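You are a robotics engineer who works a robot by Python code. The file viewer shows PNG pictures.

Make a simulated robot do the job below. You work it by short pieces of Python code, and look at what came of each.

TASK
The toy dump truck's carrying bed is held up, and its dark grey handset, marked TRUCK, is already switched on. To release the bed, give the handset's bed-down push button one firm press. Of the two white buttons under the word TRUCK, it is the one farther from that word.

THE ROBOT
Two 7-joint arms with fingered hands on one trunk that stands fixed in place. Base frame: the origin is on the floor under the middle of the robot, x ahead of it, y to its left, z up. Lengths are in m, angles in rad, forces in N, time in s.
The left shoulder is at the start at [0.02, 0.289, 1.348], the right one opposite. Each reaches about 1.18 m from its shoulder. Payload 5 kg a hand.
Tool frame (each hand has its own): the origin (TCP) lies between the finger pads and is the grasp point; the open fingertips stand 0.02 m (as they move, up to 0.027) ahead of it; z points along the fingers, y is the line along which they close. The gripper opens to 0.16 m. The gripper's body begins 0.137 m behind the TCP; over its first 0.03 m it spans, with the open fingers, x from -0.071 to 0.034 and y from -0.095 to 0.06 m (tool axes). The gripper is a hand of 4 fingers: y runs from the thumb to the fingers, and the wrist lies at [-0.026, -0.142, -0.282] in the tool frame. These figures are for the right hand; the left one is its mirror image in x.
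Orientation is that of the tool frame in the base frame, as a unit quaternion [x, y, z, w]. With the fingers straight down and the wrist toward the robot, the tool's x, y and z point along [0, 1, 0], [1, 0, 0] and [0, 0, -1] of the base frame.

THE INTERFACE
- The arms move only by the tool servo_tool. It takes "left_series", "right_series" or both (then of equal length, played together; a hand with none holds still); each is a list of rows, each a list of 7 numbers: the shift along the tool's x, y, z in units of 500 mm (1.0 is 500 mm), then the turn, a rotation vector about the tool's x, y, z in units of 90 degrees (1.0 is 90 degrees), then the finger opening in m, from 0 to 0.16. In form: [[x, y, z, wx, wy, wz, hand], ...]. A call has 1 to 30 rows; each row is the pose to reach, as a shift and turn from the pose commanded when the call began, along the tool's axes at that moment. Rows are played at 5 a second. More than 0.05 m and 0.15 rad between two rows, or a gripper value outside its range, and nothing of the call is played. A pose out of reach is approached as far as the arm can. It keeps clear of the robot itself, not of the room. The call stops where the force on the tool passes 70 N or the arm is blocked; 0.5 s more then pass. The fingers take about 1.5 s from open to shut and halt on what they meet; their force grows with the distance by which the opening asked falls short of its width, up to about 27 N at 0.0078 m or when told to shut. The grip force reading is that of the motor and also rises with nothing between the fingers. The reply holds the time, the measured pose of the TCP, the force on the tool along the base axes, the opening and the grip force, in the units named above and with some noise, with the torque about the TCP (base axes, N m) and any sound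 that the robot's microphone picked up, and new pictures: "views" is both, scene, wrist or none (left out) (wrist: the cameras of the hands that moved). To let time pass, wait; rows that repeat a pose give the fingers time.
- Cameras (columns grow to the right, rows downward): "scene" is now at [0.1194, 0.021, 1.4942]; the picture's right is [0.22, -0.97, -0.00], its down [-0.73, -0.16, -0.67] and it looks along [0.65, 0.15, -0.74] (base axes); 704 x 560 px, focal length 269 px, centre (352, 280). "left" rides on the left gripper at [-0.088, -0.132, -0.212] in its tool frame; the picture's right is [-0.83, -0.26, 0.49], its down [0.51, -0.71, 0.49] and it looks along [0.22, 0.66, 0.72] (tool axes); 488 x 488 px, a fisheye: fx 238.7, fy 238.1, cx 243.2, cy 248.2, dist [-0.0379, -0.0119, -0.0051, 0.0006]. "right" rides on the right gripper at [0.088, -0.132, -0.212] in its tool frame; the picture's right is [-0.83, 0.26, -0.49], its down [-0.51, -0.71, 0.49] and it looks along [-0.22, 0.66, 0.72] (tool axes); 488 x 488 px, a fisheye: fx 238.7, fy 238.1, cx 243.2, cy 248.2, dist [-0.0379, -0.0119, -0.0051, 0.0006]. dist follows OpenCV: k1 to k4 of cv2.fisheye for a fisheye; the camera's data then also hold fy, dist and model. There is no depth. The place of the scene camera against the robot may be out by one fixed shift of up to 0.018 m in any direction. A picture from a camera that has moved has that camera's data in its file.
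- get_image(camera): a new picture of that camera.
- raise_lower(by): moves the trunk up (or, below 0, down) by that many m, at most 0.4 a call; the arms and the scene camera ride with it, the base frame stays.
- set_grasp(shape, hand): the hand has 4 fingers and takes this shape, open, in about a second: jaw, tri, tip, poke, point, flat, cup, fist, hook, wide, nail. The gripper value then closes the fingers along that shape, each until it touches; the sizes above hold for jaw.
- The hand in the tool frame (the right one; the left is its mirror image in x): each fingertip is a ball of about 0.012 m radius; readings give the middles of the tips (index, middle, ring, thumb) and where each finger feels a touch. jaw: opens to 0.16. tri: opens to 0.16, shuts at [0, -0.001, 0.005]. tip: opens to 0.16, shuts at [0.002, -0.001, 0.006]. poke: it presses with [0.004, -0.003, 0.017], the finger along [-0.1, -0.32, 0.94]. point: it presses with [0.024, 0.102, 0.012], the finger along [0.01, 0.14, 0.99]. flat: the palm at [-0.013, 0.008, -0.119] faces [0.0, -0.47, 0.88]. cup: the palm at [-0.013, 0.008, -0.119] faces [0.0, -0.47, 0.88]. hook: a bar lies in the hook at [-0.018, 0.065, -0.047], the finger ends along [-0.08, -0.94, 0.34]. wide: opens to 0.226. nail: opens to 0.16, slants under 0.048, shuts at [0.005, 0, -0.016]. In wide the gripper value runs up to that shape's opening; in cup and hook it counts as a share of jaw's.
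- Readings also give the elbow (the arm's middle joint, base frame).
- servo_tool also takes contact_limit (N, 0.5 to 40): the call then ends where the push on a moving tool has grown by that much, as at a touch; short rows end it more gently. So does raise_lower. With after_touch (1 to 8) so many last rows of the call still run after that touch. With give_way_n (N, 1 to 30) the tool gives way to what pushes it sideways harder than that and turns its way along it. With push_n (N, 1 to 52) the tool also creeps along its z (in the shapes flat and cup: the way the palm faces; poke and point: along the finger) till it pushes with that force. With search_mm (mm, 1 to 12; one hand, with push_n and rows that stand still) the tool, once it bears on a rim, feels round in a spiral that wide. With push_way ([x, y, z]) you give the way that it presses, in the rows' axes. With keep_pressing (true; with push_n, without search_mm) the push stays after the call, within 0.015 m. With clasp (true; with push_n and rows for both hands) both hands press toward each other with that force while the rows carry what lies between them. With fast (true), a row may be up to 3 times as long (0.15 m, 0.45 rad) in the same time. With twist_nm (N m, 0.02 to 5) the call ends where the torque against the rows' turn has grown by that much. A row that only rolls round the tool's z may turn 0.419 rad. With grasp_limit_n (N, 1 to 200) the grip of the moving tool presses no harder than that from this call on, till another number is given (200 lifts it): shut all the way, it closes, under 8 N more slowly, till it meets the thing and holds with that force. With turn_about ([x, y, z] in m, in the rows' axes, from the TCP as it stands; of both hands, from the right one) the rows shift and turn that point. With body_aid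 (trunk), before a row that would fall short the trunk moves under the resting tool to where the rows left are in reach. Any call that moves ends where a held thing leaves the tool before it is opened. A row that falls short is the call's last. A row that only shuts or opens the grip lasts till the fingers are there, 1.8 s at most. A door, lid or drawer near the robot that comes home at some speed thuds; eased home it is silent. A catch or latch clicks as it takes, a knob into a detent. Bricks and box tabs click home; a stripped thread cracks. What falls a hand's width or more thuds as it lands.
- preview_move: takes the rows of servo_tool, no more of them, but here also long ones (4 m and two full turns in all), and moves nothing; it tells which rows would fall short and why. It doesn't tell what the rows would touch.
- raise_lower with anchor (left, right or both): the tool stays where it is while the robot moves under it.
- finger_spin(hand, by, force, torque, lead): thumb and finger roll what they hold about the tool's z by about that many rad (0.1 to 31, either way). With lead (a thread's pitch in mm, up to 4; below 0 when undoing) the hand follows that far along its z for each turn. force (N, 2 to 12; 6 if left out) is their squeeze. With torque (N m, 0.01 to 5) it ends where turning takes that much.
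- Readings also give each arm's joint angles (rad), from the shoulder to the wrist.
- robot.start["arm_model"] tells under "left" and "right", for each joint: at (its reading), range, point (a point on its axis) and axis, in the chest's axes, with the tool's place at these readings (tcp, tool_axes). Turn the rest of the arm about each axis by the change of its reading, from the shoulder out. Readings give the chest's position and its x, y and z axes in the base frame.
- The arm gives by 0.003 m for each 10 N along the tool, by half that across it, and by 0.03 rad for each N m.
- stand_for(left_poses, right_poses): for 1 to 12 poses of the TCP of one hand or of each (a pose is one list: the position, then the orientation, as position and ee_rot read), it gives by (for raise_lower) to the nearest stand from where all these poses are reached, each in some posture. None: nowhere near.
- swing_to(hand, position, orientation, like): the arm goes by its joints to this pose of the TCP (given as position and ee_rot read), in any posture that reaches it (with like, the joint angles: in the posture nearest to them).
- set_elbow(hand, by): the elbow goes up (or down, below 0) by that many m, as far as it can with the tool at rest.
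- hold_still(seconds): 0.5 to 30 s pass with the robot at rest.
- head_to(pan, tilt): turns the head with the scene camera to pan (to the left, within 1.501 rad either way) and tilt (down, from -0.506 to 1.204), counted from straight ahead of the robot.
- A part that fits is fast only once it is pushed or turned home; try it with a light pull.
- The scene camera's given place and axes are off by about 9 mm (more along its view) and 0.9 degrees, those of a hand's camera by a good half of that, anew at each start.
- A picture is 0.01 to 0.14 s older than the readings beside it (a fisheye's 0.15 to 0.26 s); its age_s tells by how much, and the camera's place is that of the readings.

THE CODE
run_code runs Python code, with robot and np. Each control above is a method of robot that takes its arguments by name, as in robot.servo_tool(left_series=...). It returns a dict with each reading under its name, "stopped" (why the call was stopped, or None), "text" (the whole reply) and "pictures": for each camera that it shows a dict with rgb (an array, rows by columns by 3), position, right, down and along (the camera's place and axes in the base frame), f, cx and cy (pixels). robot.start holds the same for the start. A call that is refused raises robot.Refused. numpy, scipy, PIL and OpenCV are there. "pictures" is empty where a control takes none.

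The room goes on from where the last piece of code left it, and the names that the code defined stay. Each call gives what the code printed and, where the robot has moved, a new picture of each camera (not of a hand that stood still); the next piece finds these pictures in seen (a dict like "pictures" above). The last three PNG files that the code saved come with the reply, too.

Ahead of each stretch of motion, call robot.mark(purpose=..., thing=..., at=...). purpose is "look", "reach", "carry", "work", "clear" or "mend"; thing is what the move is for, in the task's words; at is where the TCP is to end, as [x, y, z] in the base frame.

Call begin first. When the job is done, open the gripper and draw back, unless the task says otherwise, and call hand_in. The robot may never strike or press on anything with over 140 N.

Request:
begin()

```text
The code runs in /workdir/runs/start0.
clock: 0.0
left_position: [0.7772, 0.1429, 1.1871]
left_ee_rot: [0.707, 0.707, -0.001, 0.0]
left_contact_force: [0.0, -0.4, 0.3]
left_ft_torque: [0.0, -0.01, 0.05]
left_finger_gap: 0.1596
left_finger_force: 0.0
left_shape: jaw
left_fingertips: [[-0.011, 0.0908, 0.0042], [0.0186, 0.0919, 0.0069], [0.0484, 0.0931, 0.0001], [-0.0007, -0.0931, 0.0031]]
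left_joint angles: [2.417, 0.293, 0.609, 1.674, 1.742, 0.665, -1.939]
left_elbow: [0.3273, 0.3992, 1.6524]
right_position: [0.7068, -0.3672, 1.1682]
right_ee_rot: [0.707, 0.707, 0.0, -0.003]
right_contact_force: [0.4, -0.3, 0.1]
right_ft_torque: [0.05, 0.03, 0.01]
right_finger_gap: 0.1595
right_finger_force: 0.0
right_shape: jaw
right_fingertips: [[0.011, 0.0906, 0.0054], [-0.0188, 0.091, 0.0057], [-0.0475, 0.093, 0.0002], [-0.0002, -0.0931, 0.0026]]
right_joint angles: [2.695, 0.202, -0.082, 1.913, -0.145, -0.122, -0.073]
right_elbow: [0.2389, -0.3854, 1.7271]
trunk travel left (down, up): [-0.35, 0.34]
chest position: [0.0114, -0.0007, 1.3475]
chest axes: [[1.0, 0.0, -0.0079], [0.0, 1.0, 0.0008], [0.0079, -0.0008, 1.0]]
head pan, tilt: [0.225, 0.831]
at 0 s; pictures: scene, right, left
```

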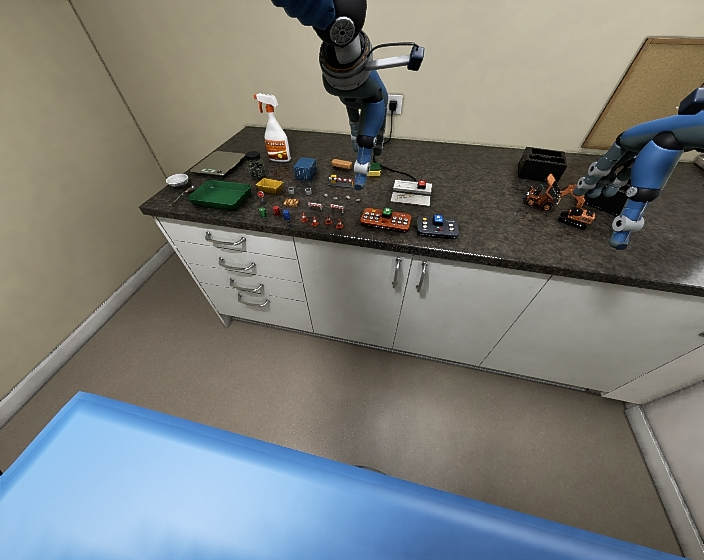

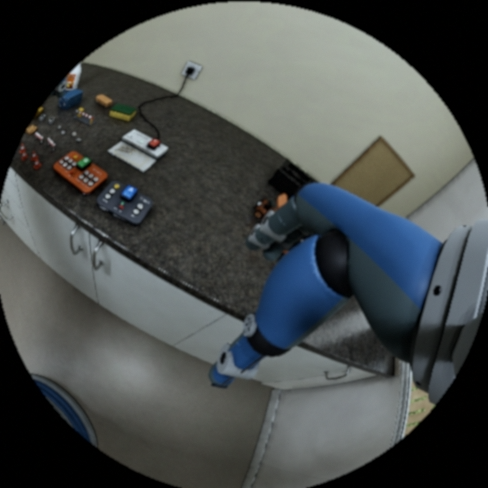

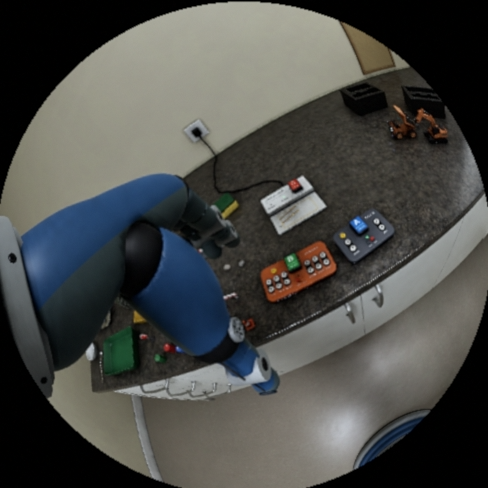

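```python
from PIL import Image
import cv2, json
st = robot.start
print(st.keys())
for k,v in st['pictures'].items():
    print(k, {a:(b if a!='rgb' else b.shape) for a,b in v.items()})
def crop(p, box, s, name):
    im = Image.fromarray(np.asarray(p['rgb']).astype(np.uint8)).crop(box)
    im = im.resize((im.width*s, im.height*s), Image.LANCZOS)
    im.save(name)
P0 = st['pictures']
crop(P0['scene'], (340,160,480,260), 8, 'a.png')
crop(P0['left'], (250,170,410,310), 7, 'b.png')
crop(P0['right'], (40,110,190,240), 7, 'c.png')
print(json.dumps(st['arm_model'], default=str))
```

```text
dict_keys(['stopped', 'text', 'clock', 'left_position', 'left_ee_rot', 'left_contact_force', 'left_ft_torque', 'left_finger_gap', 'left_finger_force', 'left_shape', 'left_fingertips', 'left_joint angles', 'left_elbow', 'right_position', 'right_ee_rot', 'right_contact_force', 'right_ft_torque', 'right_finger_gap', 'right_finger_force', 'right_shape', 'right_fingertips', 'right_joint angles', 'right_elbow', 'trunk travel left (down, up)', 'chest position', 'chest axes', 'head pan, tilt', 'pictures', 'arm_model'])
scene {'position': array([0.1194, 0.021 , 1.4942]), 'right': array([ 0.2224, -0.9749, -0.0026]), 'down': array([-0.7254, -0.1637, -0.6685]), 'along': array([ 0.6514,  0.1506, -0.7437]), 'f': 269.3, 'cx': 352.0, 'cy': 280.0, 'age_s': 0.029, 'rgb': (560, 704, 3)}
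right {'position': array([ 0.5743, -0.2782,  1.3808]), 'right': array([ 0.2591, -0.8355,  0.4846]), 'down': array([-0.7091, -0.5052, -0.4919]), 'along': array([ 0.6558, -0.2161, -0.7234]), 'f': 238.7, 'cx': 243.2, 'cy': 248.2, 'fy': 238.1, 'dist': array([-0.0379, -0.0119, -0.0051,  0.0006]), 'model': 'fisheye', 'age_s': 0.226, 'rgb': (488, 488, 3)}
left {'position': array([0.6459, 0.0551, 1.3999]), 'right': array([-0.2592, -0.8339, -0.4873]), 'down': array([-0.7103,  0.5065, -0.4888]), 'along': array([ 0.6544,  0.2194, -0.7236]), 'f': 238.7, 'cx': 243.2, 'cy': 248.2, 'fy': 238.1, 'dist': array([-0.0379, -0.0119, -0.0051,  0.0006]), 'model': 'fisheye', 'age_s': 0.219, 'rgb': (488, 488, 3)}
{"left": {"at": [2.41763, 0.29234, 0.60982, 1.67412, 1.74114, 0.66427, -1.93854], "range": [[-1.15192, 2.96706], [-0.40143, 2.56563], [-2.56563, 2.56563], [0.03491, 2.51327], [-2.86234, 2.86234], [-2.00713, 2.00713], [-3.00197, 3.00197]], "point": [[0.0094, 0.2094, 0.0008], [0.0094, 0.2902, 0.0008], [0.0937, 0.329, 0.0977], [0.3157, 0.4003, 0.3094], [0.4268, 0.3323, 0.2687], [0.6115, 0.1707, 0.1324], [0.6453, 0.1706, 0.089]], "axis": [[0.0, -1.0, 0.0008], [-0.7544, 0.0006, 0.6565], [-0.6286, -0.2888, -0.7221], [0.277, 0.7845, -0.5549], [-0.658, 0.5757, 0.4854], [0.7371, 0.3602, 0.5718], [-0.6132, 0.0008, 0.7899]], "slides": [false, false, false, false, false, false, false], "tcp": [0.758, 0.144, -0.1474], "tool_axes": [[-0.0001, 1.0, -0.0011], [0.9999, 0.0001, 0.0144], [0.0144, -0.0011, -0.9999]]}, "right": {"at": [2.69531, 0.20176, -0.08221, 1.91253, -0.14521, -0.1213, -0.07261], "range": [[-1.15192, 2.96706], [-0.40143, 2.56563], [-2.56563, 2.56563], [0.03491, 2.51327], [-2.86234, 2.86234], [-2.00713, 2.00713], [-3.00197, 3.00197]], "point": [[0.0094, -0.2071, 0.0012], [0.0094, -0.2879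, 0.0013], [0.0652, -0.3147, 0.1203], [0.2263, -0.38, 0.3829], [0.3434, -0.3887, 0.313], [0.5411, -0.3913, 0.1137], [0.5748, -0.3913, 0.0703]], "axis": [[0.0, -1.0, 0.0008], [0.9055, -0.0004, -0.4244], [0.4158, -0.1996, 0.8873], [0.1591, 0.9765, 0.1451], [0.7043, -0.0092, -0.7098], [-0.0573, -0.9974, -0.0439], [0.6135, -0.0005, -0.7897]], "slides": [false, false, false, false, false, false, false], "tcp": [0.6876, -0.365, -0.1661], "tool_axes": [[0.0001, 1.0, -0.0006], [0.9999, -0.0001, 0.0147], [0.0147, -0.0006, -0.9999]]}}
at 0 s; pictures: a.png, b.png, c.png
```

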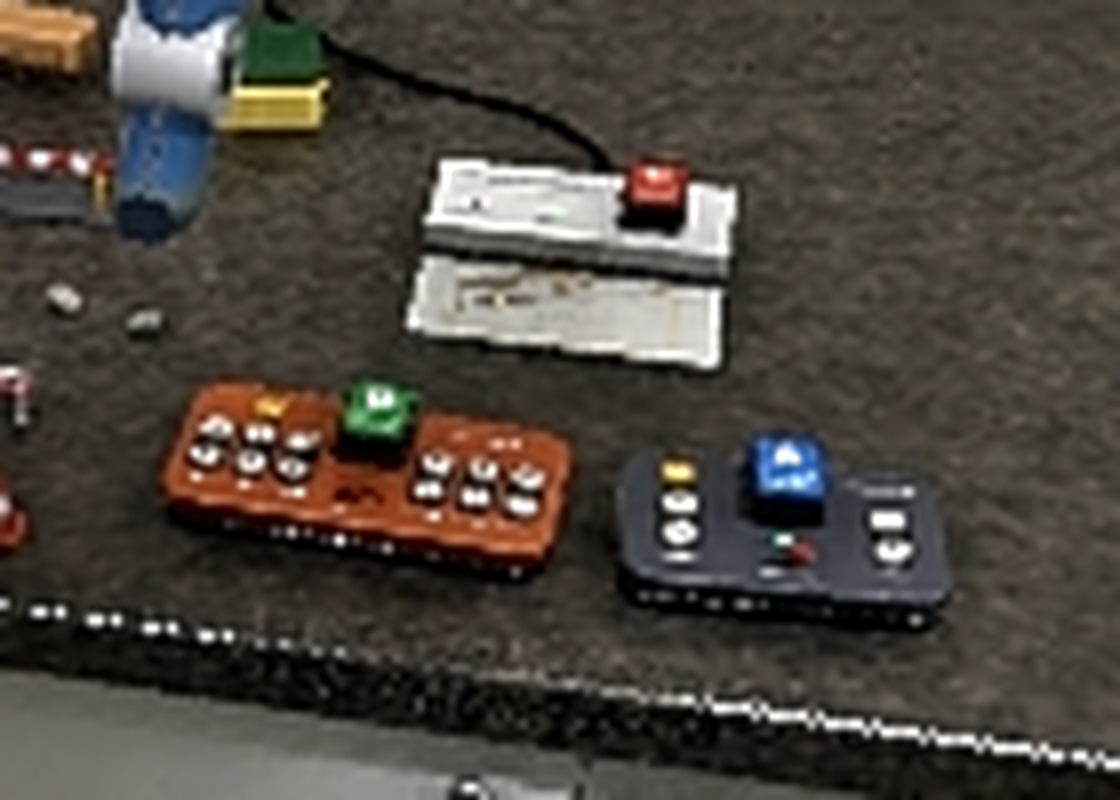

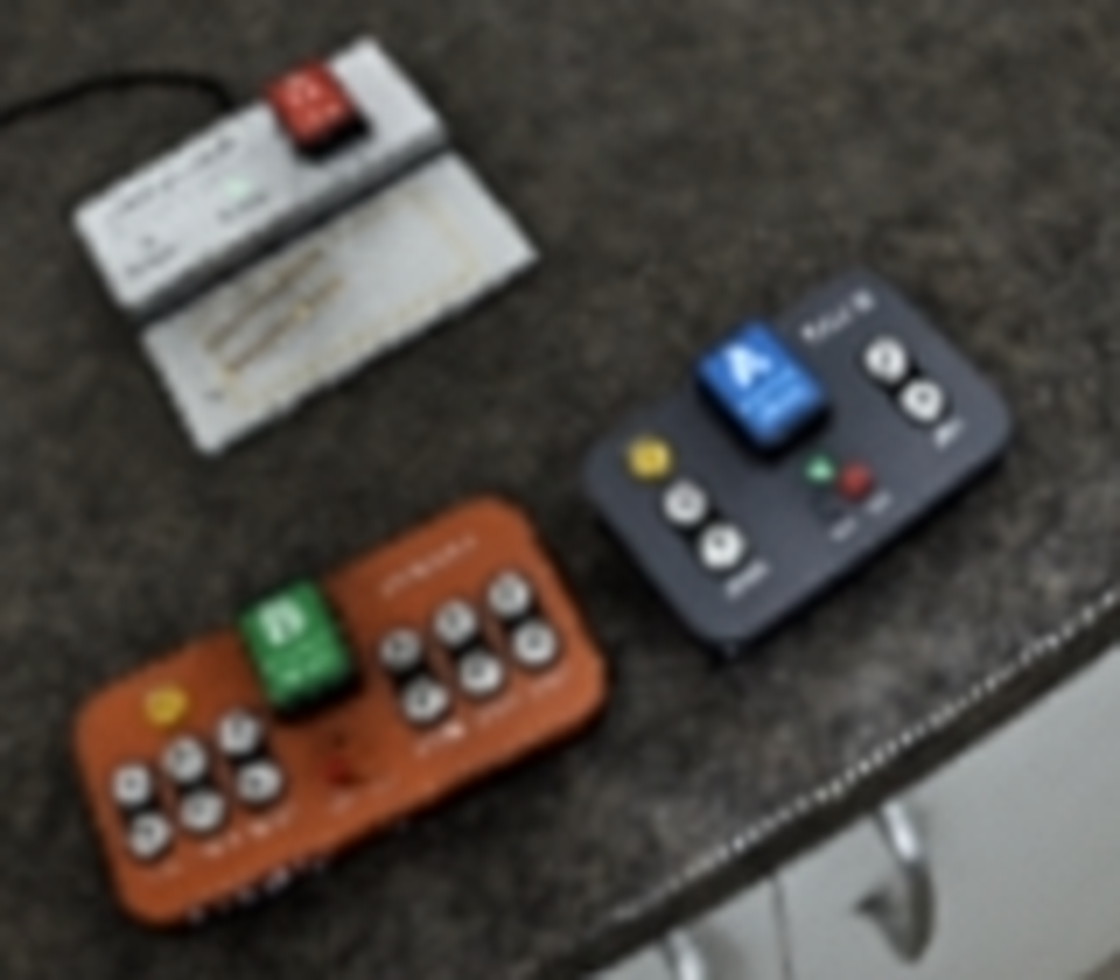

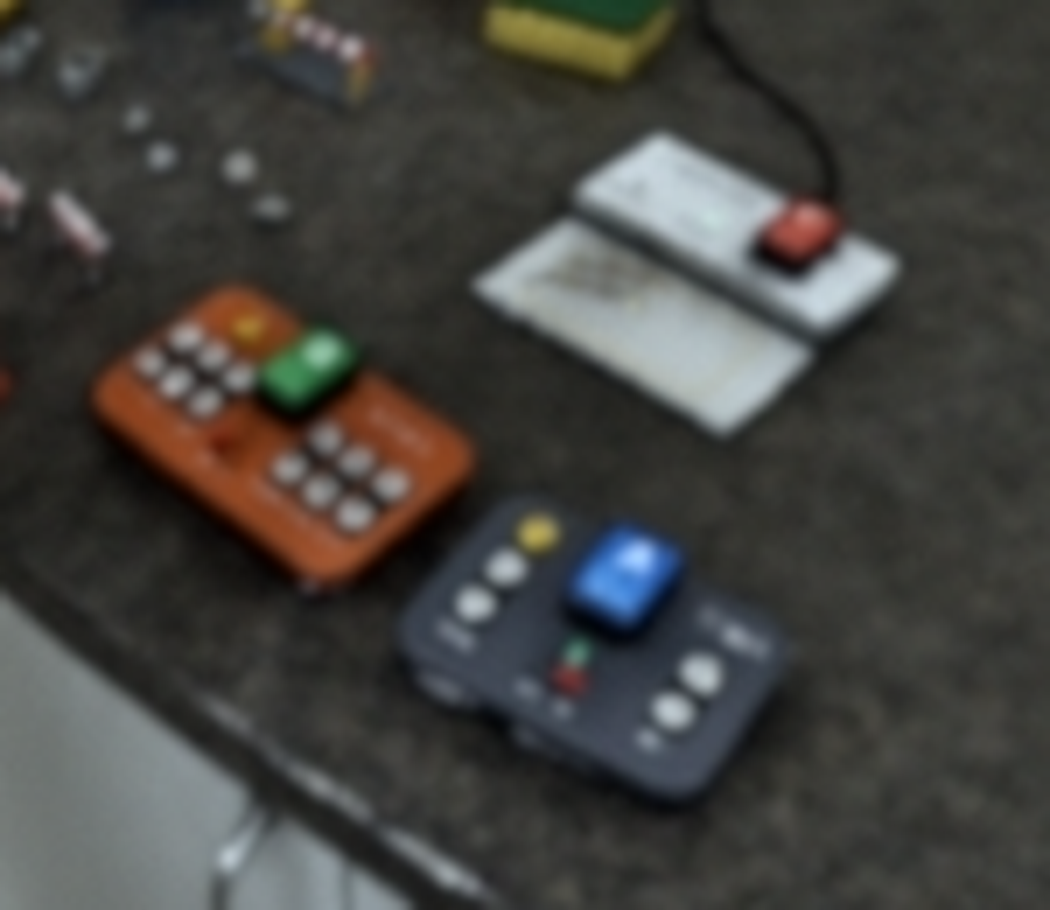

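```python
def ray(p, u, v):
    x=(u-p['cx'])/p['f']; y=(v-p['cy'])/p.get('fy',p['f'])
    if p.get('model')=='fisheye':
        td=np.hypot(x,y); k=p['dist']; t=td
        for _ in range(20):
            f=t*(1+k[0]*t**2+k[1]*t**4+k[2]*t**6+k[3]*t**8)-td
            df=1+3*k[0]*t**2+5*k[1]*t**4+7*k[2]*t**6+9*k[3]*t**8
            t-=f/df
        d=np.array([np.sin(t)*x/td,np.sin(t)*y/td,np.cos(t)])
    else:
        d=np.array([x,y,1.]); d/=np.linalg.norm(d)
    R=np.array([p['right'],p['down'],p['along']]).T
    w=R@d
    return np.array(p['position']), w/np.linalg.norm(w)
def proj(p,X):
    R=np.array([p['right'],p['down'],p['along']])
    d=R@(np.array(X)-p['position'])
    if p.get('model')=='fisheye':
        r=np.hypot(d[0],d[1]); t=np.arctan2(r,d[2]); k=p['dist']
        td=t*(1+k[0]*t**2+k[1]*t**4+k[2]*t**6+k[3]*t**8)
        return np.array([p['cx']+p['f']*td*d[0]/r, p['cy']+p['fy']*td*d[1]/r])
    return np.array([p['cx']+p['f']*d[0]/d[2], p['cy']+p['f']*d[1]/d[2]])
def tri(rs):
    A=np.zeros((3,3)); b=np.zeros(3)
    for o,d in rs:
        M=np.eye(3)-np.outer(d,d); A+=M; b+=M@o
    X=np.linalg.solve(A,b)
    return X,[round(float(np.linalg.norm(np.cross(X-o,d))),4) for o,d in rs]
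def L(x,y): return (250+x/7-.5,170+y/7-.5)
def Rr(x,y): return (40+x/7-.5,110+y/7-.5)
def S(x,y): return (340+x/8-.5,160+y/8-.5)
pts={'down':(L(922,399),Rr(673,711),S(893,550)),
     'up':(L(885,360),Rr(701,676),S(888,520)),
     'lf_near':(L(720,547),Rr(474,604),S(680,532)),
     'lf_far':(L(684,502),Rr(506,568),S(680,503)),
     'yellow':(L(648,457),Rr(538,534),S(678,470)),
     'red':(L(855,481),Rr(570,680),S(802,552)),
     'A':(L(745,368),Rr(641,551),S(787,455)),
     'paper':(L(210,455),Rr(472,287),S(408,328)),
     'paper2':(L(538,257),Rr(724,435),S(720,367))}
for n,(l,r,s) in pts.items():
    rs=[ray(P0['left'],*l),ray(P0['right'],*r),ray(P0['scene'],*s)]
    print(n, np.round(tri(rs[:2])[0],4), tri(rs[:2])[1], np.round(tri(rs)[0],4), tri(rs)[1])
crop(P0['scene'], (500,130,660,260), 7, 'a.png')
crop(P0['left'], (330,70,470,170), 8, 'b.png')
crop(P0['scene'], (160,120,400,250), 5, 'c.png')
```

```text
down [ 0.9114 -0.1313  0.9241] [0.0002, 0.0002] [ 0.9066 -0.1337  0.9341] [0.0059, 0.0019, 0.0062]
up [ 0.9321 -0.1303  0.9231] [0.0003, 0.0003] [ 0.9268 -0.1324  0.9339] [0.0058, 0.0028, 0.0062]
lf_near [ 0.9074 -0.0423  0.9209] [0.0003, 0.0003] [ 0.9019 -0.0463  0.9326] [0.0062, 0.0028, 0.0061]
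lf_far [ 0.9288 -0.041   0.9212] [0.0006, 0.0006] [ 0.9228 -0.0451  0.9326] [0.0061, 0.003, 0.0062]
yellow [ 0.9508 -0.0398  0.921 ] [0.0012, 0.0012] [ 0.9441 -0.0437  0.9336] [0.0059, 0.0041, 0.0061]
red [ 0.9    -0.0934  0.9233] [0.0001, 0.0001] [ 0.8947 -0.0964  0.935 ] [0.0063, 0.0026, 0.0064]
A [ 0.9529 -0.0839  0.9371] [0.0013, 0.0013] [ 0.9473 -0.0869  0.9468] [0.0063, 0.0012, 0.0059]
paper [1.0657 0.0954 0.9032] [0.0025, 0.0025] [1.0533 0.0874 0.9198] [0.0063, 0.0061, 0.0063]
paper2 [ 1.0647 -0.0562  0.9036] [0.0028, 0.0028] [ 1.0546 -0.0602  0.9179] [0.0065, 0.0059, 0.0072]
at 0 s; pictures: a.png, b.png, c.png
```

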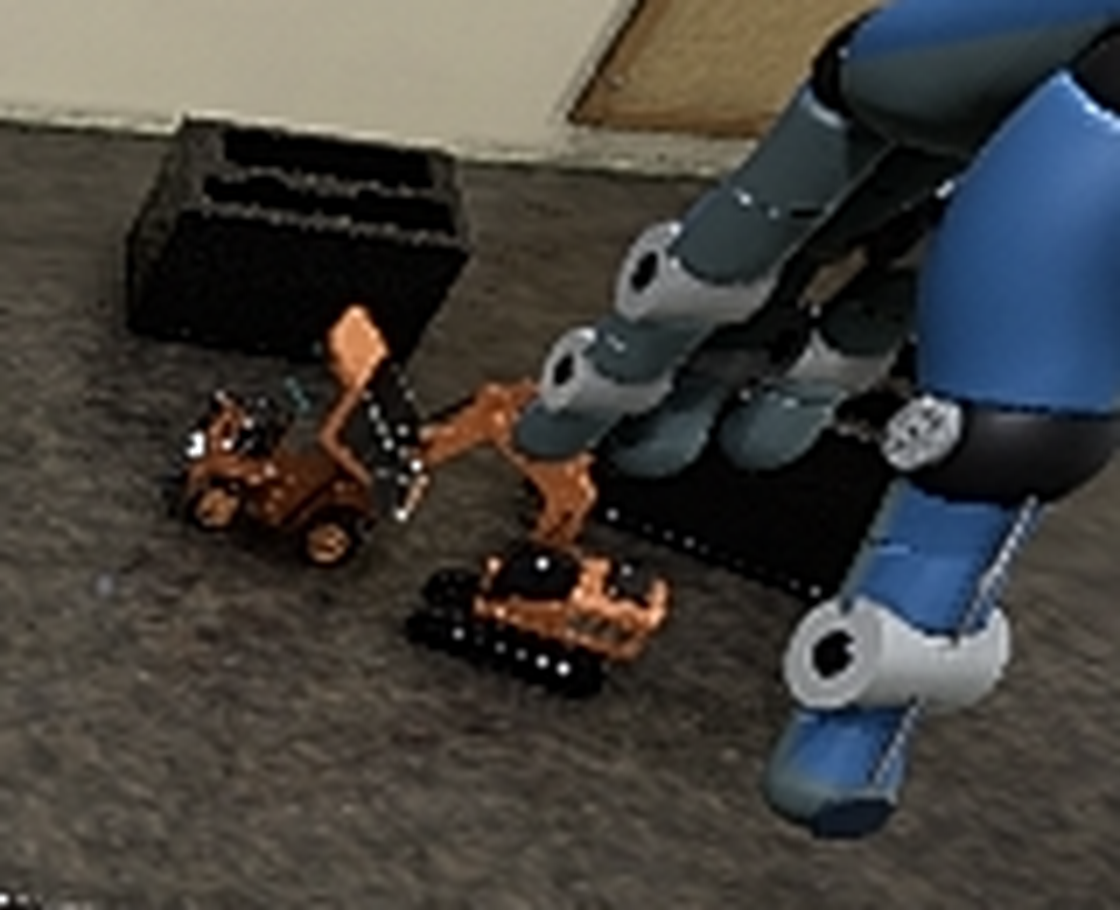

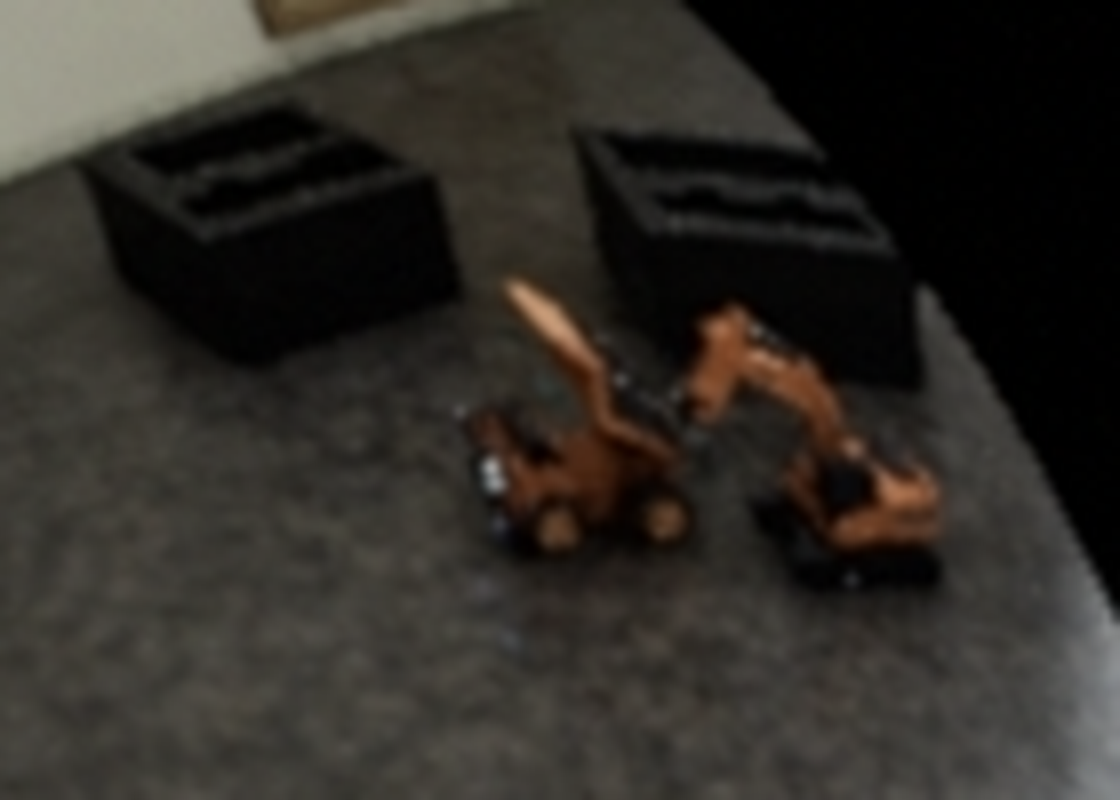

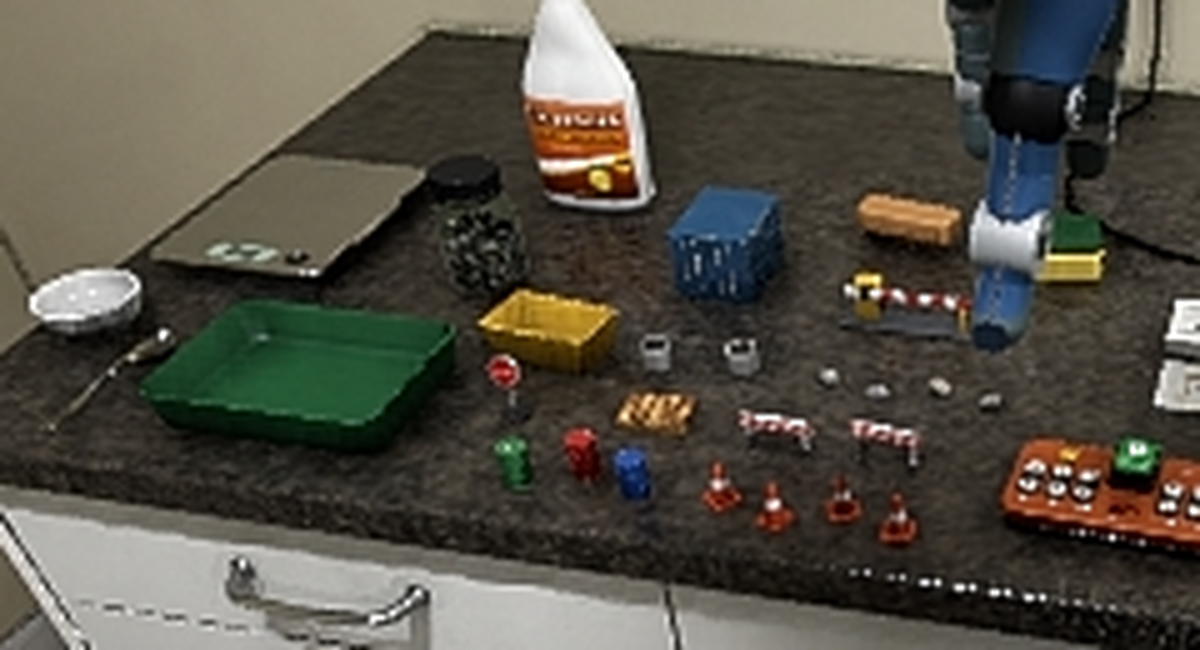

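```python
from scipy.spatial.transform import Rotation as Rot
btn=np.array([0.910,-0.132,0.925])
f_t=np.array([-0.1,-0.32,0.94]); f_t/=np.linalg.norm(f_t)
tip_t=np.array([0.004,-0.003,0.017])
R0=Rot.from_quat(st['right_ee_rot'])
fw=R0.apply(f_t); ax=np.cross(fw,[0,0,-1.]); ang=np.arcsin(np.linalg.norm(ax))
Rp=Rot.from_rotvec(ax/np.linalg.norm(ax)*ang)*R0
print(np.degrees(ang), Rp.as_matrix().round(3))
hover=btn+[0,0,0.06]-Rp.apply(tip_t)
def rows_to(p0,Ra,p1,Rb,n,g,ease=True):
    d=Ra.inv().apply(np.array(p1)-p0); w=(Ra.inv()*Rb).as_rotvec()
    out=[]
    for i in range(1,n+1):
        s=i/n
        if ease: s=0.5-0.5*np.cos(np.pi*s)
        out.append([*(d*s/0.5),*(w*s/(np.pi/2)),g])
    return [[float(x) for x in r] for r in out]
robot.mark(purpose="reach", thing="bed-down push button of the TRUCK handset", at=[float(x) for x in hover])
r=robot.set_grasp(shape='poke',hand='right')
print(r['text'])
rows=rows_to(np.array(r['right_position']),Rot.from_quat(r['right_ee_rot']),hover,Rp,14,min(0.16,r['right_finger_gap']))
print(robot.preview_move(right_series=rows)['text'])
```

```text
19.791110395536016 [[-0.017  0.947  0.321]
 [ 0.995 -0.016  0.1  ]
 [ 0.1    0.321 -0.942]]
clock: 1.6
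left_position: [0.7759, 0.1434, 1.1876]
left_ee_rot: [0.707, 0.707, -0.001, -0.002]
left_contact_force: [-0.4, -0.4, 0.4]
left_ft_torque: [0.02, 0.02, 0.01]
left_finger_gap: 0.1596
left_finger_force: 0.0
left_shape: jaw
left_fingertips: [[-0.011, 0.0908, 0.0042], [0.0186, 0.0919, 0.0069], [0.0484, 0.0931, 0.0001], [-0.0007, -0.0931, 0.0031]]
left_joint angles: [2.417, 0.293, 0.611, 1.674, 1.742, 0.667, -1.941]
left_elbow: [0.3273, 0.3992, 1.6524]
right_position: [0.7065, -0.365, 1.1699]
right_ee_rot: [0.707, 0.707, -0.001, -0.003]
right_contact_force: [-0.4, 1.2, -0.6]
right_ft_torque: [0.0, -0.1, -0.08]
right_finger_gap: 0.0
right_finger_force: 0.1
right_shape: poke
right_fingertips: [[0.0042, 0.0044, 0.0063], [-0.0159, -0.0048, -0.0713], [-0.0442, -0.011, -0.0825], [0.0244, -0.0021, -0.0559]]
right_joint angles: [2.695, 0.201, -0.082, 1.911, -0.145, -0.126, -0.073]
right_elbow: [0.2389, -0.3854, 1.7271]
trunk travel left (down, up): [-0.35, 0.34]
chest position: [0.0112, -0.0001, 1.3477]
chest axes: [[1.0, 0.0, -0.0076], [0.0, 1.0, 0.0008], [0.0076, -0.0008, 1.0]]
head pan, tilt: [0.225, 0.831]
every row is in reach
right fingertips at the last pose, as now bent (base frame): [[0.913, -0.134, 0.999], [0.879, -0.162, 1.067], [0.87, -0.192, 1.073], [0.885, -0.122, 1.057]]
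at 2 s; pictures: scene, right
```

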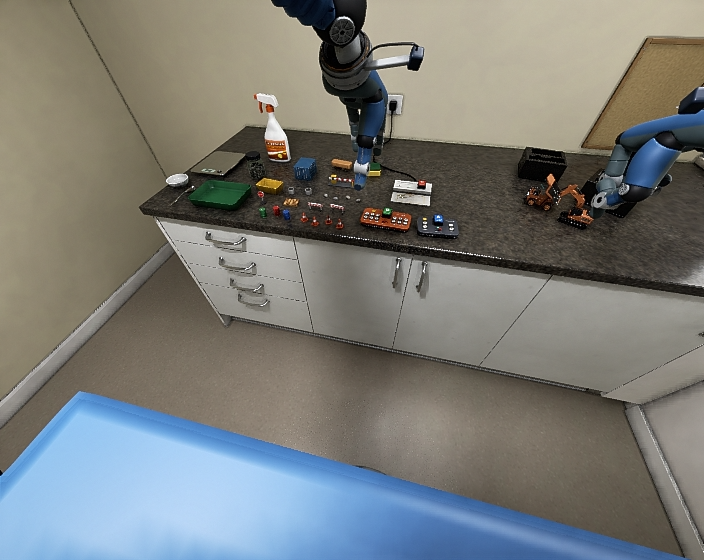

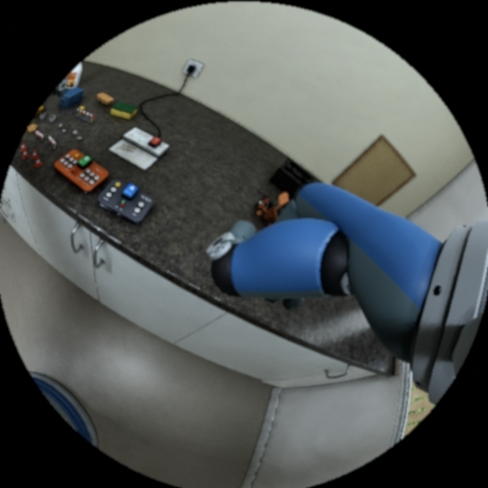

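```python
pr=seen['right']; P1=dict(seen)
pos=np.array(r['right_position']); Rq=Rot.from_quat(r['right_ee_rot'])
cam_t={k:(Rq.inv().apply(pr[k]-pos) if k=='position' else Rq.inv().apply(pr[k])) for k in ['position','right','down','along']}
print(cam_t)
def cam_at(p,Rb):
    c=dict(pr)
    for k in cam_t: c[k]=Rb.apply(cam_t[k])+(p if k=='position' else 0)
    return c
from PIL import ImageDraw
im=Image.fromarray(pr['rgb']).crop((160,160,340,340)).resize((1080,1080),Image.LANCZOS); d=ImageDraw.Draw(im)
def dot(uv,c,t=''):
    x=(uv[0]+.5-160)*6;y=(uv[1]+.5-160)*6; d.ellipse([x-5,y-5,x+5,y+5],outline=c,width=2); d.text((x+8,y),t,fill=c)
for t in r['right_fingertips']:
    dot(proj(pr,pos+Rq.apply(t)),'yellow')
dot(proj(pr,pos+Rq.apply(tip_t)),'red','tip')
for h in [0,0.02,0.04,0.06,0.08,0.1]:
    c=cam_at(btn+[0,0,h]-Rp.apply(tip_t),Rp); uv=proj(c,btn); print(h,uv); dot(uv,'lime',str(h))
for off in [(-0.01,-0.02,0.05),(-0.02,-0.03,0.05),(-0.03,-0.04,0.06),(-0.04,-0.04,0.05)]:
    c=cam_at(btn+off-Rp.apply(tip_t),Rp); uv=proj(c,btn); print(off,uv); dot(uv,'cyan',str(off))
im.save('a.png')
```

```text
{'position': array([ 0.08860085, -0.1331017 , -0.21190056]), 'right': array([-0.83282118,  0.25864235, -0.489329  ]), 'down': array([-0.50838666, -0.70702667,  0.49147181]), 'along': array([-0.21884423,  0.65808846,  0.72047211])}
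0 [236.33311326 303.27339104]
0.02 [228.98293817 313.13327201]
0.04 [222.2878454  322.03352442]
0.06 [216.19348751 330.06776226]
0.08 [210.64481442 337.32624458]
0.1 [205.58865984 343.89312051]
(-0.01, -0.02, 0.05) [206.69979224 314.54998648]
(-0.02, -0.03, 0.05) [201.50706674 306.18478836]
(-0.03, -0.04, 0.06) [194.16065911 302.41576658]
(-0.04, -0.04, 0.05) [198.35332321 293.31507834]
at 2 s; pictures: a.png
```

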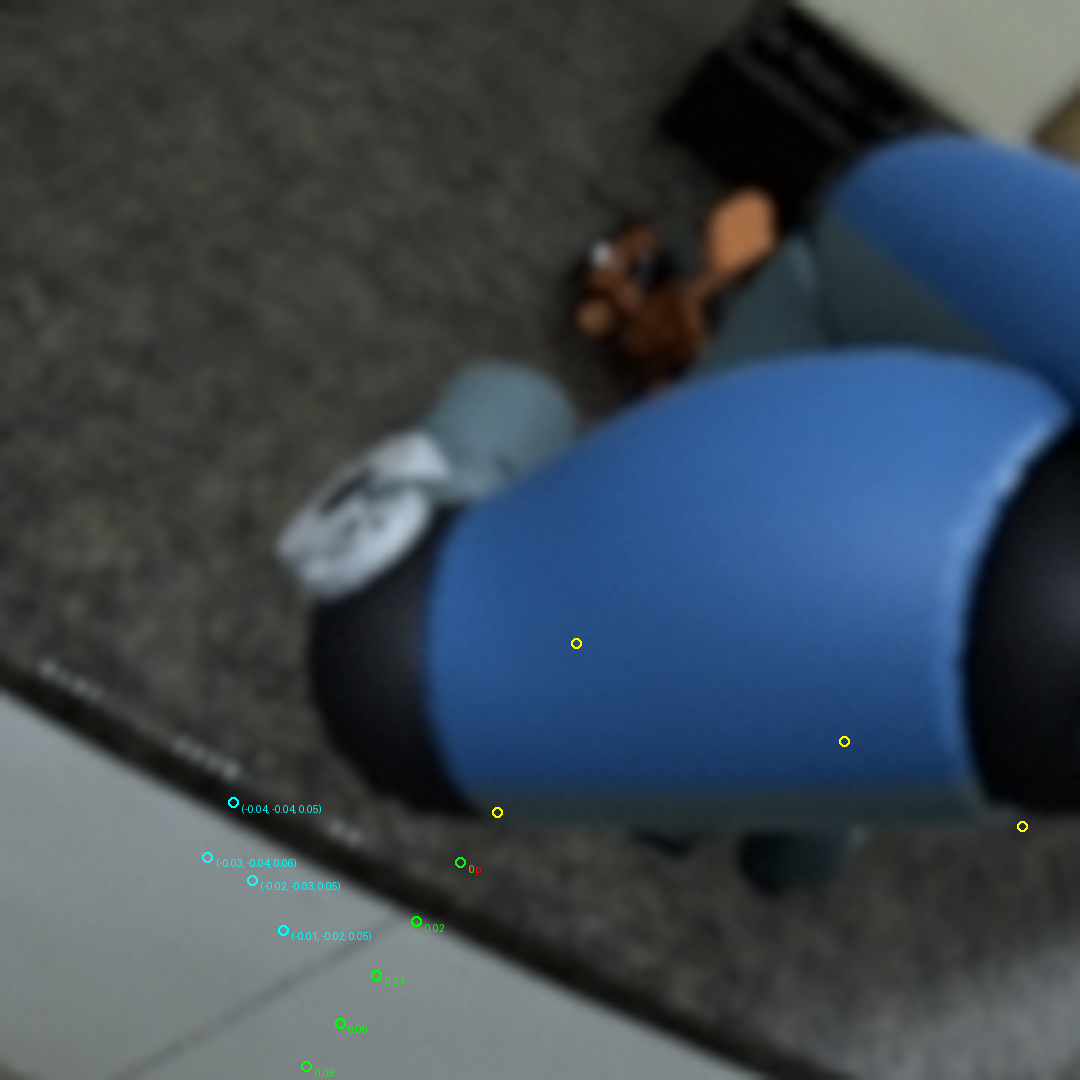

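```python
def avg(cam,n=4):
    ims=[]
    for i in range(n):
        g=robot.get_image(camera=cam); p=g['pictures'][cam]; ims.append(p['rgb'].astype(float))
    p=dict(p); p['rgb']=np.mean(ims,0).round().astype(np.uint8); return p,g
def show(p,box,s,name,marks=(),gamma=1.0):
    a=(255*(p['rgb']/255.)**gamma).astype(np.uint8)
    im=Image.fromarray(a).crop(box); im=im.resize((im.width*s,im.height*s),Image.BICUBIC); d=ImageDraw.Draw(im)
    for X,c,rad in marks:
        uv=proj(p,X); x=(uv[0]+.5-box[0])*s;y=(uv[1]+.5-box[1])*s
        rr=max(3,rad/np.linalg.norm(X-p['position'])*p['f']*s)
        d.ellipse([x-rr,y-rr,x+rr,y+rr],outline=c,width=1)
    im.save(name)
pa,g=avg('right')
print(g['text'])
show(pa,(180,180,360,340),6,'a.png',[(pos+Rq.apply(t),'yellow',0.012) for t in r['right_fingertips']],0.7)
p0=np.array(st['right_position'])
show(P0['right'],(180,200,360,400),5,'b.png',[(p0+R0.apply(t),'yellow',0.012) for t in st['right_fingertips']],0.7)
ps,g=avg('scene')
show(ps,(560,130,700,250),8,'c.png',[(pos+Rq.apply(t),'yellow',0.012) for t in r['right_fingertips']],0.7)
```

```text
taken
at 2 s; pictures: a.png, b.png, c.png
```

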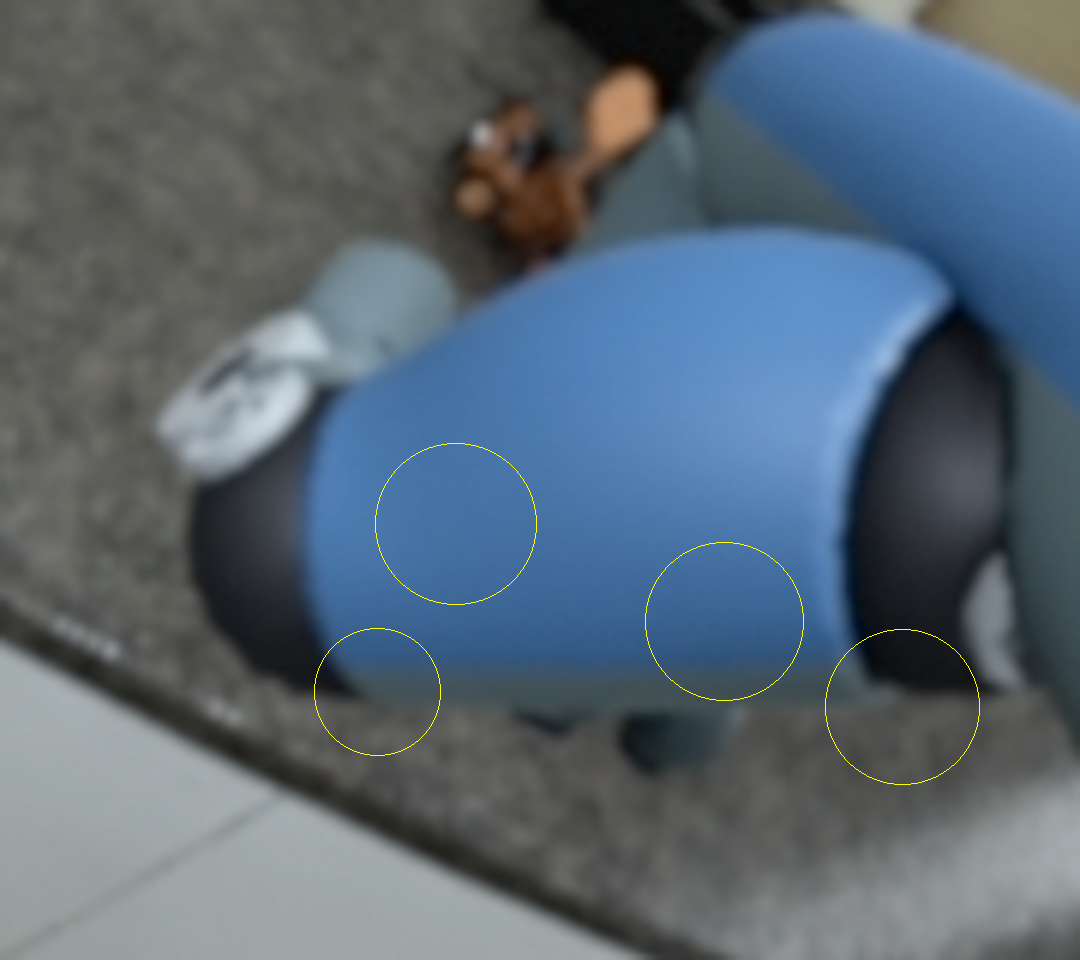

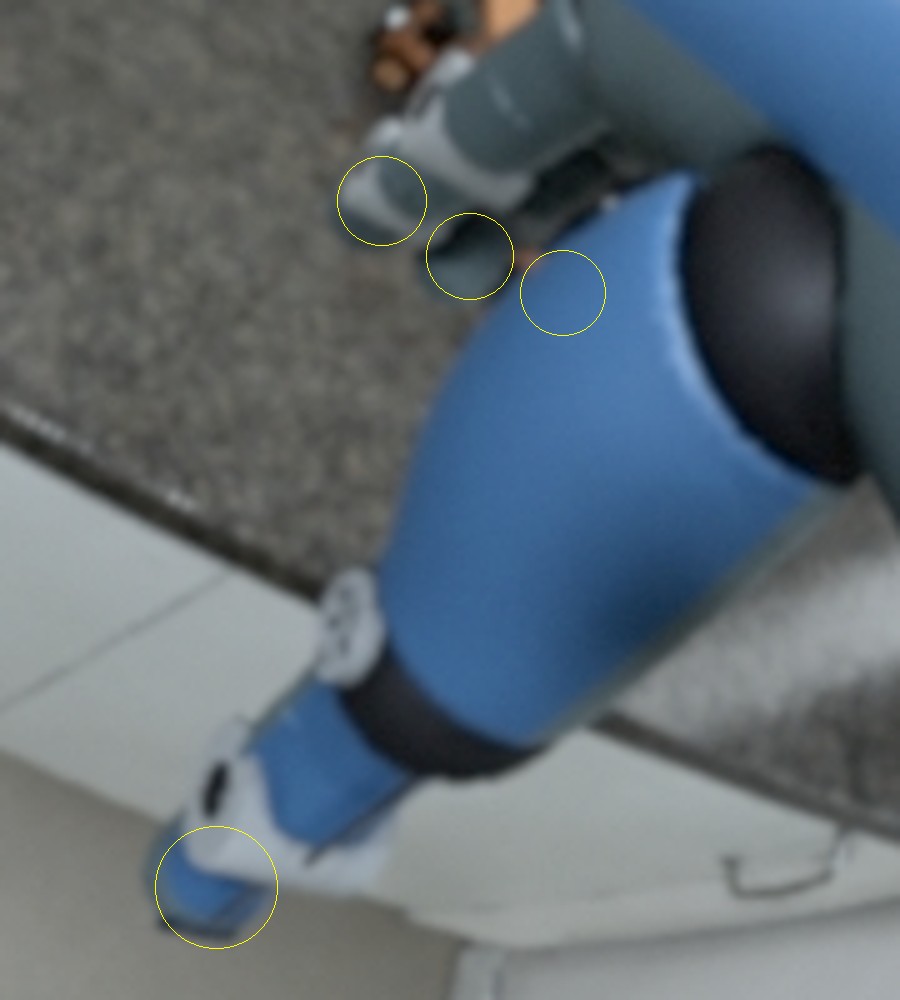

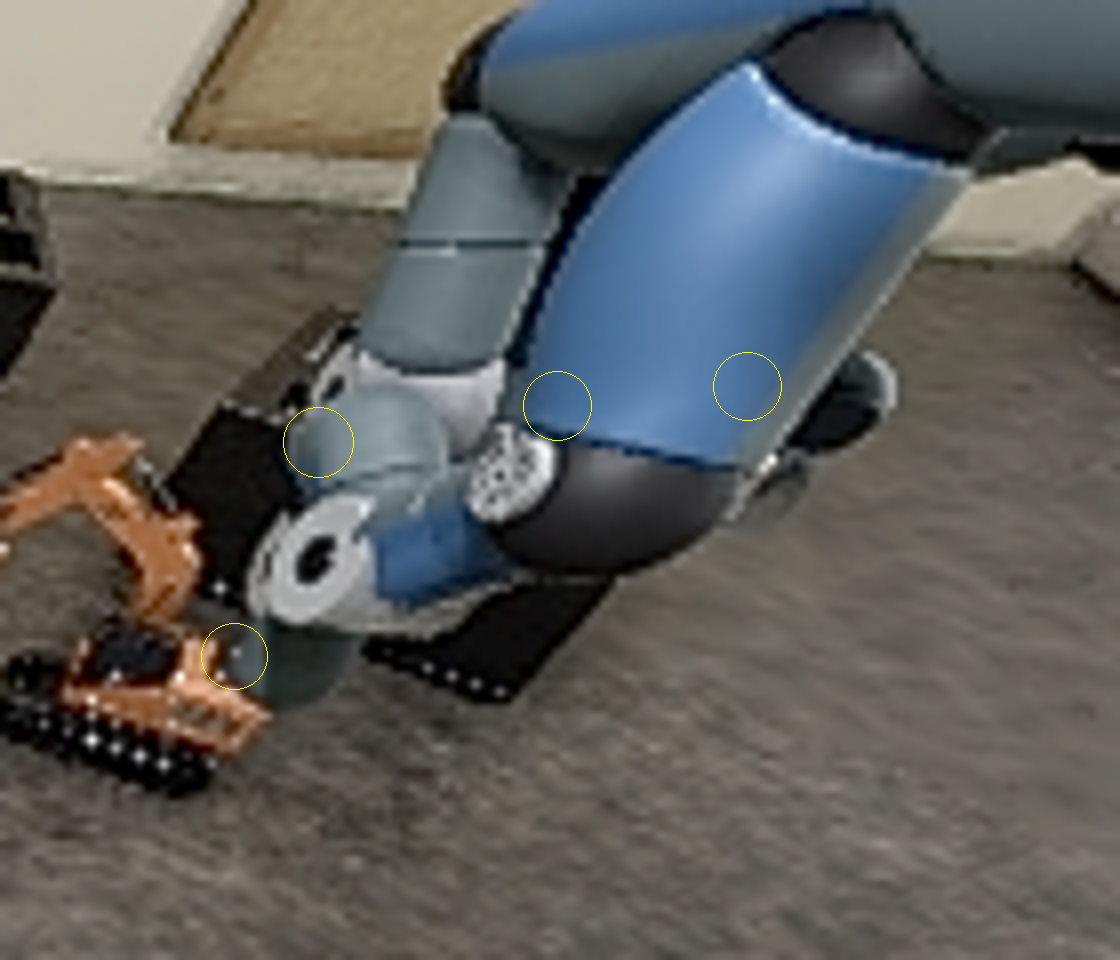

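```python
ball_t=np.array(r['right_fingertips'][0])
hover=btn+[0,0,0.06+0.012]-Rp.apply(ball_t)
robot.mark(purpose="reach", thing="bed-down push button of the TRUCK handset", at=[float(x) for x in hover])
rows=rows_to(pos,Rq,hover,Rp,14,0.0)
r2=robot.servo_tool(right_series=rows)
print(r2['text']); print(hover)
```

```text
clock: 5.6
left_position: [0.7763, 0.1437, 1.1869]
left_ee_rot: [0.707, 0.707, -0.002, -0.001]
left_contact_force: [-0.3, 0.5, 0.3]
left_ft_torque: [-0.03, -0.03, 0.0]
left_finger_gap: 0.1596
left_finger_force: 0.1
left_shape: jaw
left_fingertips: [[-0.011, 0.0908, 0.0042], [0.0186, 0.0919, 0.0069], [0.0484, 0.0931, 0.0001], [-0.0007, -0.0931, 0.0031]]
left_joint angles: [2.421, 0.293, 0.609, 1.679, 1.74, 0.665, -1.937]
left_elbow: [0.3247, 0.3981, 1.6541]
right_position: [0.9035, -0.138, 1.0035]
right_ee_rot: [0.695, 0.698, 0.15, 0.08]
right_contact_force: [-1.1, 1.0, 0.5]
right_ft_torque: [-0.03, -0.02, 0.0]
right_finger_gap: 0.0
right_finger_force: 0.0
right_shape: poke
right_fingertips: [[0.0045, 0.0014, 0.0055], [-0.0171, -0.0052, -0.0743], [-0.0455, -0.0104, -0.0866], [0.0104, -0.0059, -0.0647]]
right_joint angles: [2.128, -0.148, 0.058, 1.538, 0.105, 0.405, 0.084]
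right_elbow: [0.4156, -0.2219, 1.553]
right joints allow a turn about the tool's z of: [0.349, -0.698]
trunk travel left (down, up): [-0.35, 0.34]
chest position: [0.0129, 0.0012, 1.3472]
chest axes: [[1.0, 0.0, -0.0089], [0.0, 1.0, -0.0006], [0.0089, 0.0006, 1.0]]
head pan, tilt: [0.225, 0.831]
[ 0.90388676 -0.13674238  1.00110221]
at 6 s; pictures: scene, right
```

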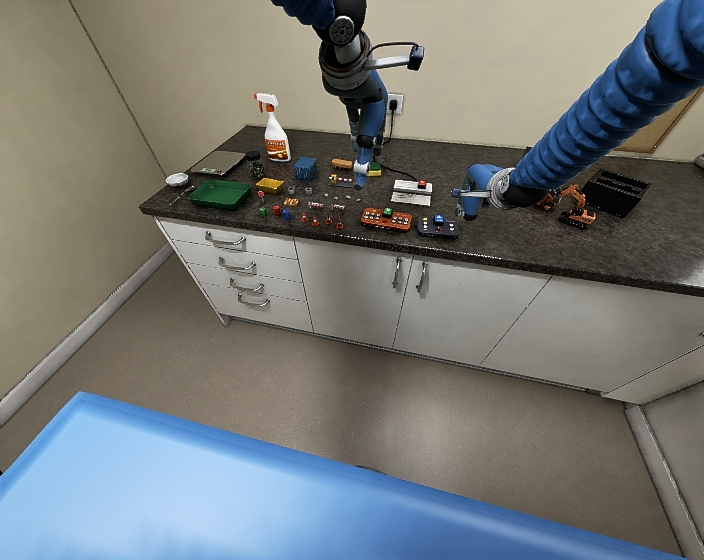

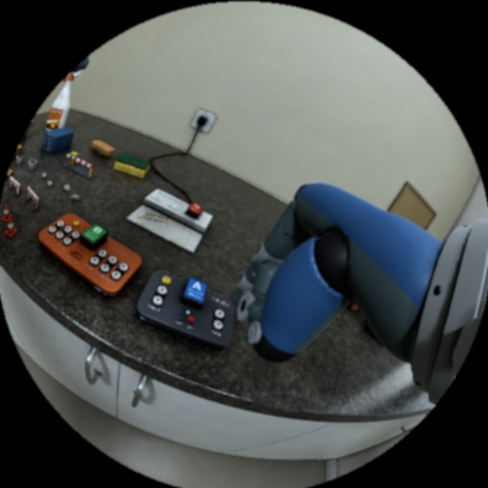

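```python
pos2=np.array(r2['right_position']); R2=Rot.from_quat(r2['right_ee_rot'])
ball_t=np.array(r2['right_fingertips'][0]); ball=pos2+R2.apply(ball_t); print(ball)
pr2,_=avg('right',6); pl2,_=avg('left',6); ps2,_=avg('scene',6)
mk=[(ball,'yellow',0.012),(btn,'red',0.001)]
show(pr2,(130,250,270,360),8,'a.png',mk,0.7)
show(pl2,(330,160,440,270),10,'b.png',mk,0.7)
show(ps2,(410,175,500,245),12,'c.png',mk,0.7)
for p in (pr2,pl2,ps2): print({k:v for k,v in p.items() if k in('position','right','down','along','age_s')})
```

```text
[ 0.90649705 -0.13299824  0.99920348]
{'position': array([ 0.7103, -0.0692,  1.1703]), 'right': array([ 0.1068, -0.882 ,  0.4591]), 'down': array([-0.5033, -0.4461, -0.74  ]), 'along': array([ 0.8575, -0.152 , -0.4916]), 'age_s': 0.241}
{'position': array([0.6468, 0.0567, 1.4001]), 'right': array([-0.2599, -0.8343, -0.4861]), 'down': array([-0.7098,  0.5064, -0.4896]), 'along': array([ 0.6547,  0.2178, -0.7239]), 'age_s': 0.201}
{'position': array([0.1207, 0.0231, 1.494 ]), 'right': array([ 0.2224, -0.9749, -0.0014]), 'down': array([-0.7261, -0.1647, -0.6676]), 'along': array([ 0.6506,  0.1495, -0.7445]), 'age_s': 0.044}
at 6 s; pictures: a.png, b.png, c.png
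```

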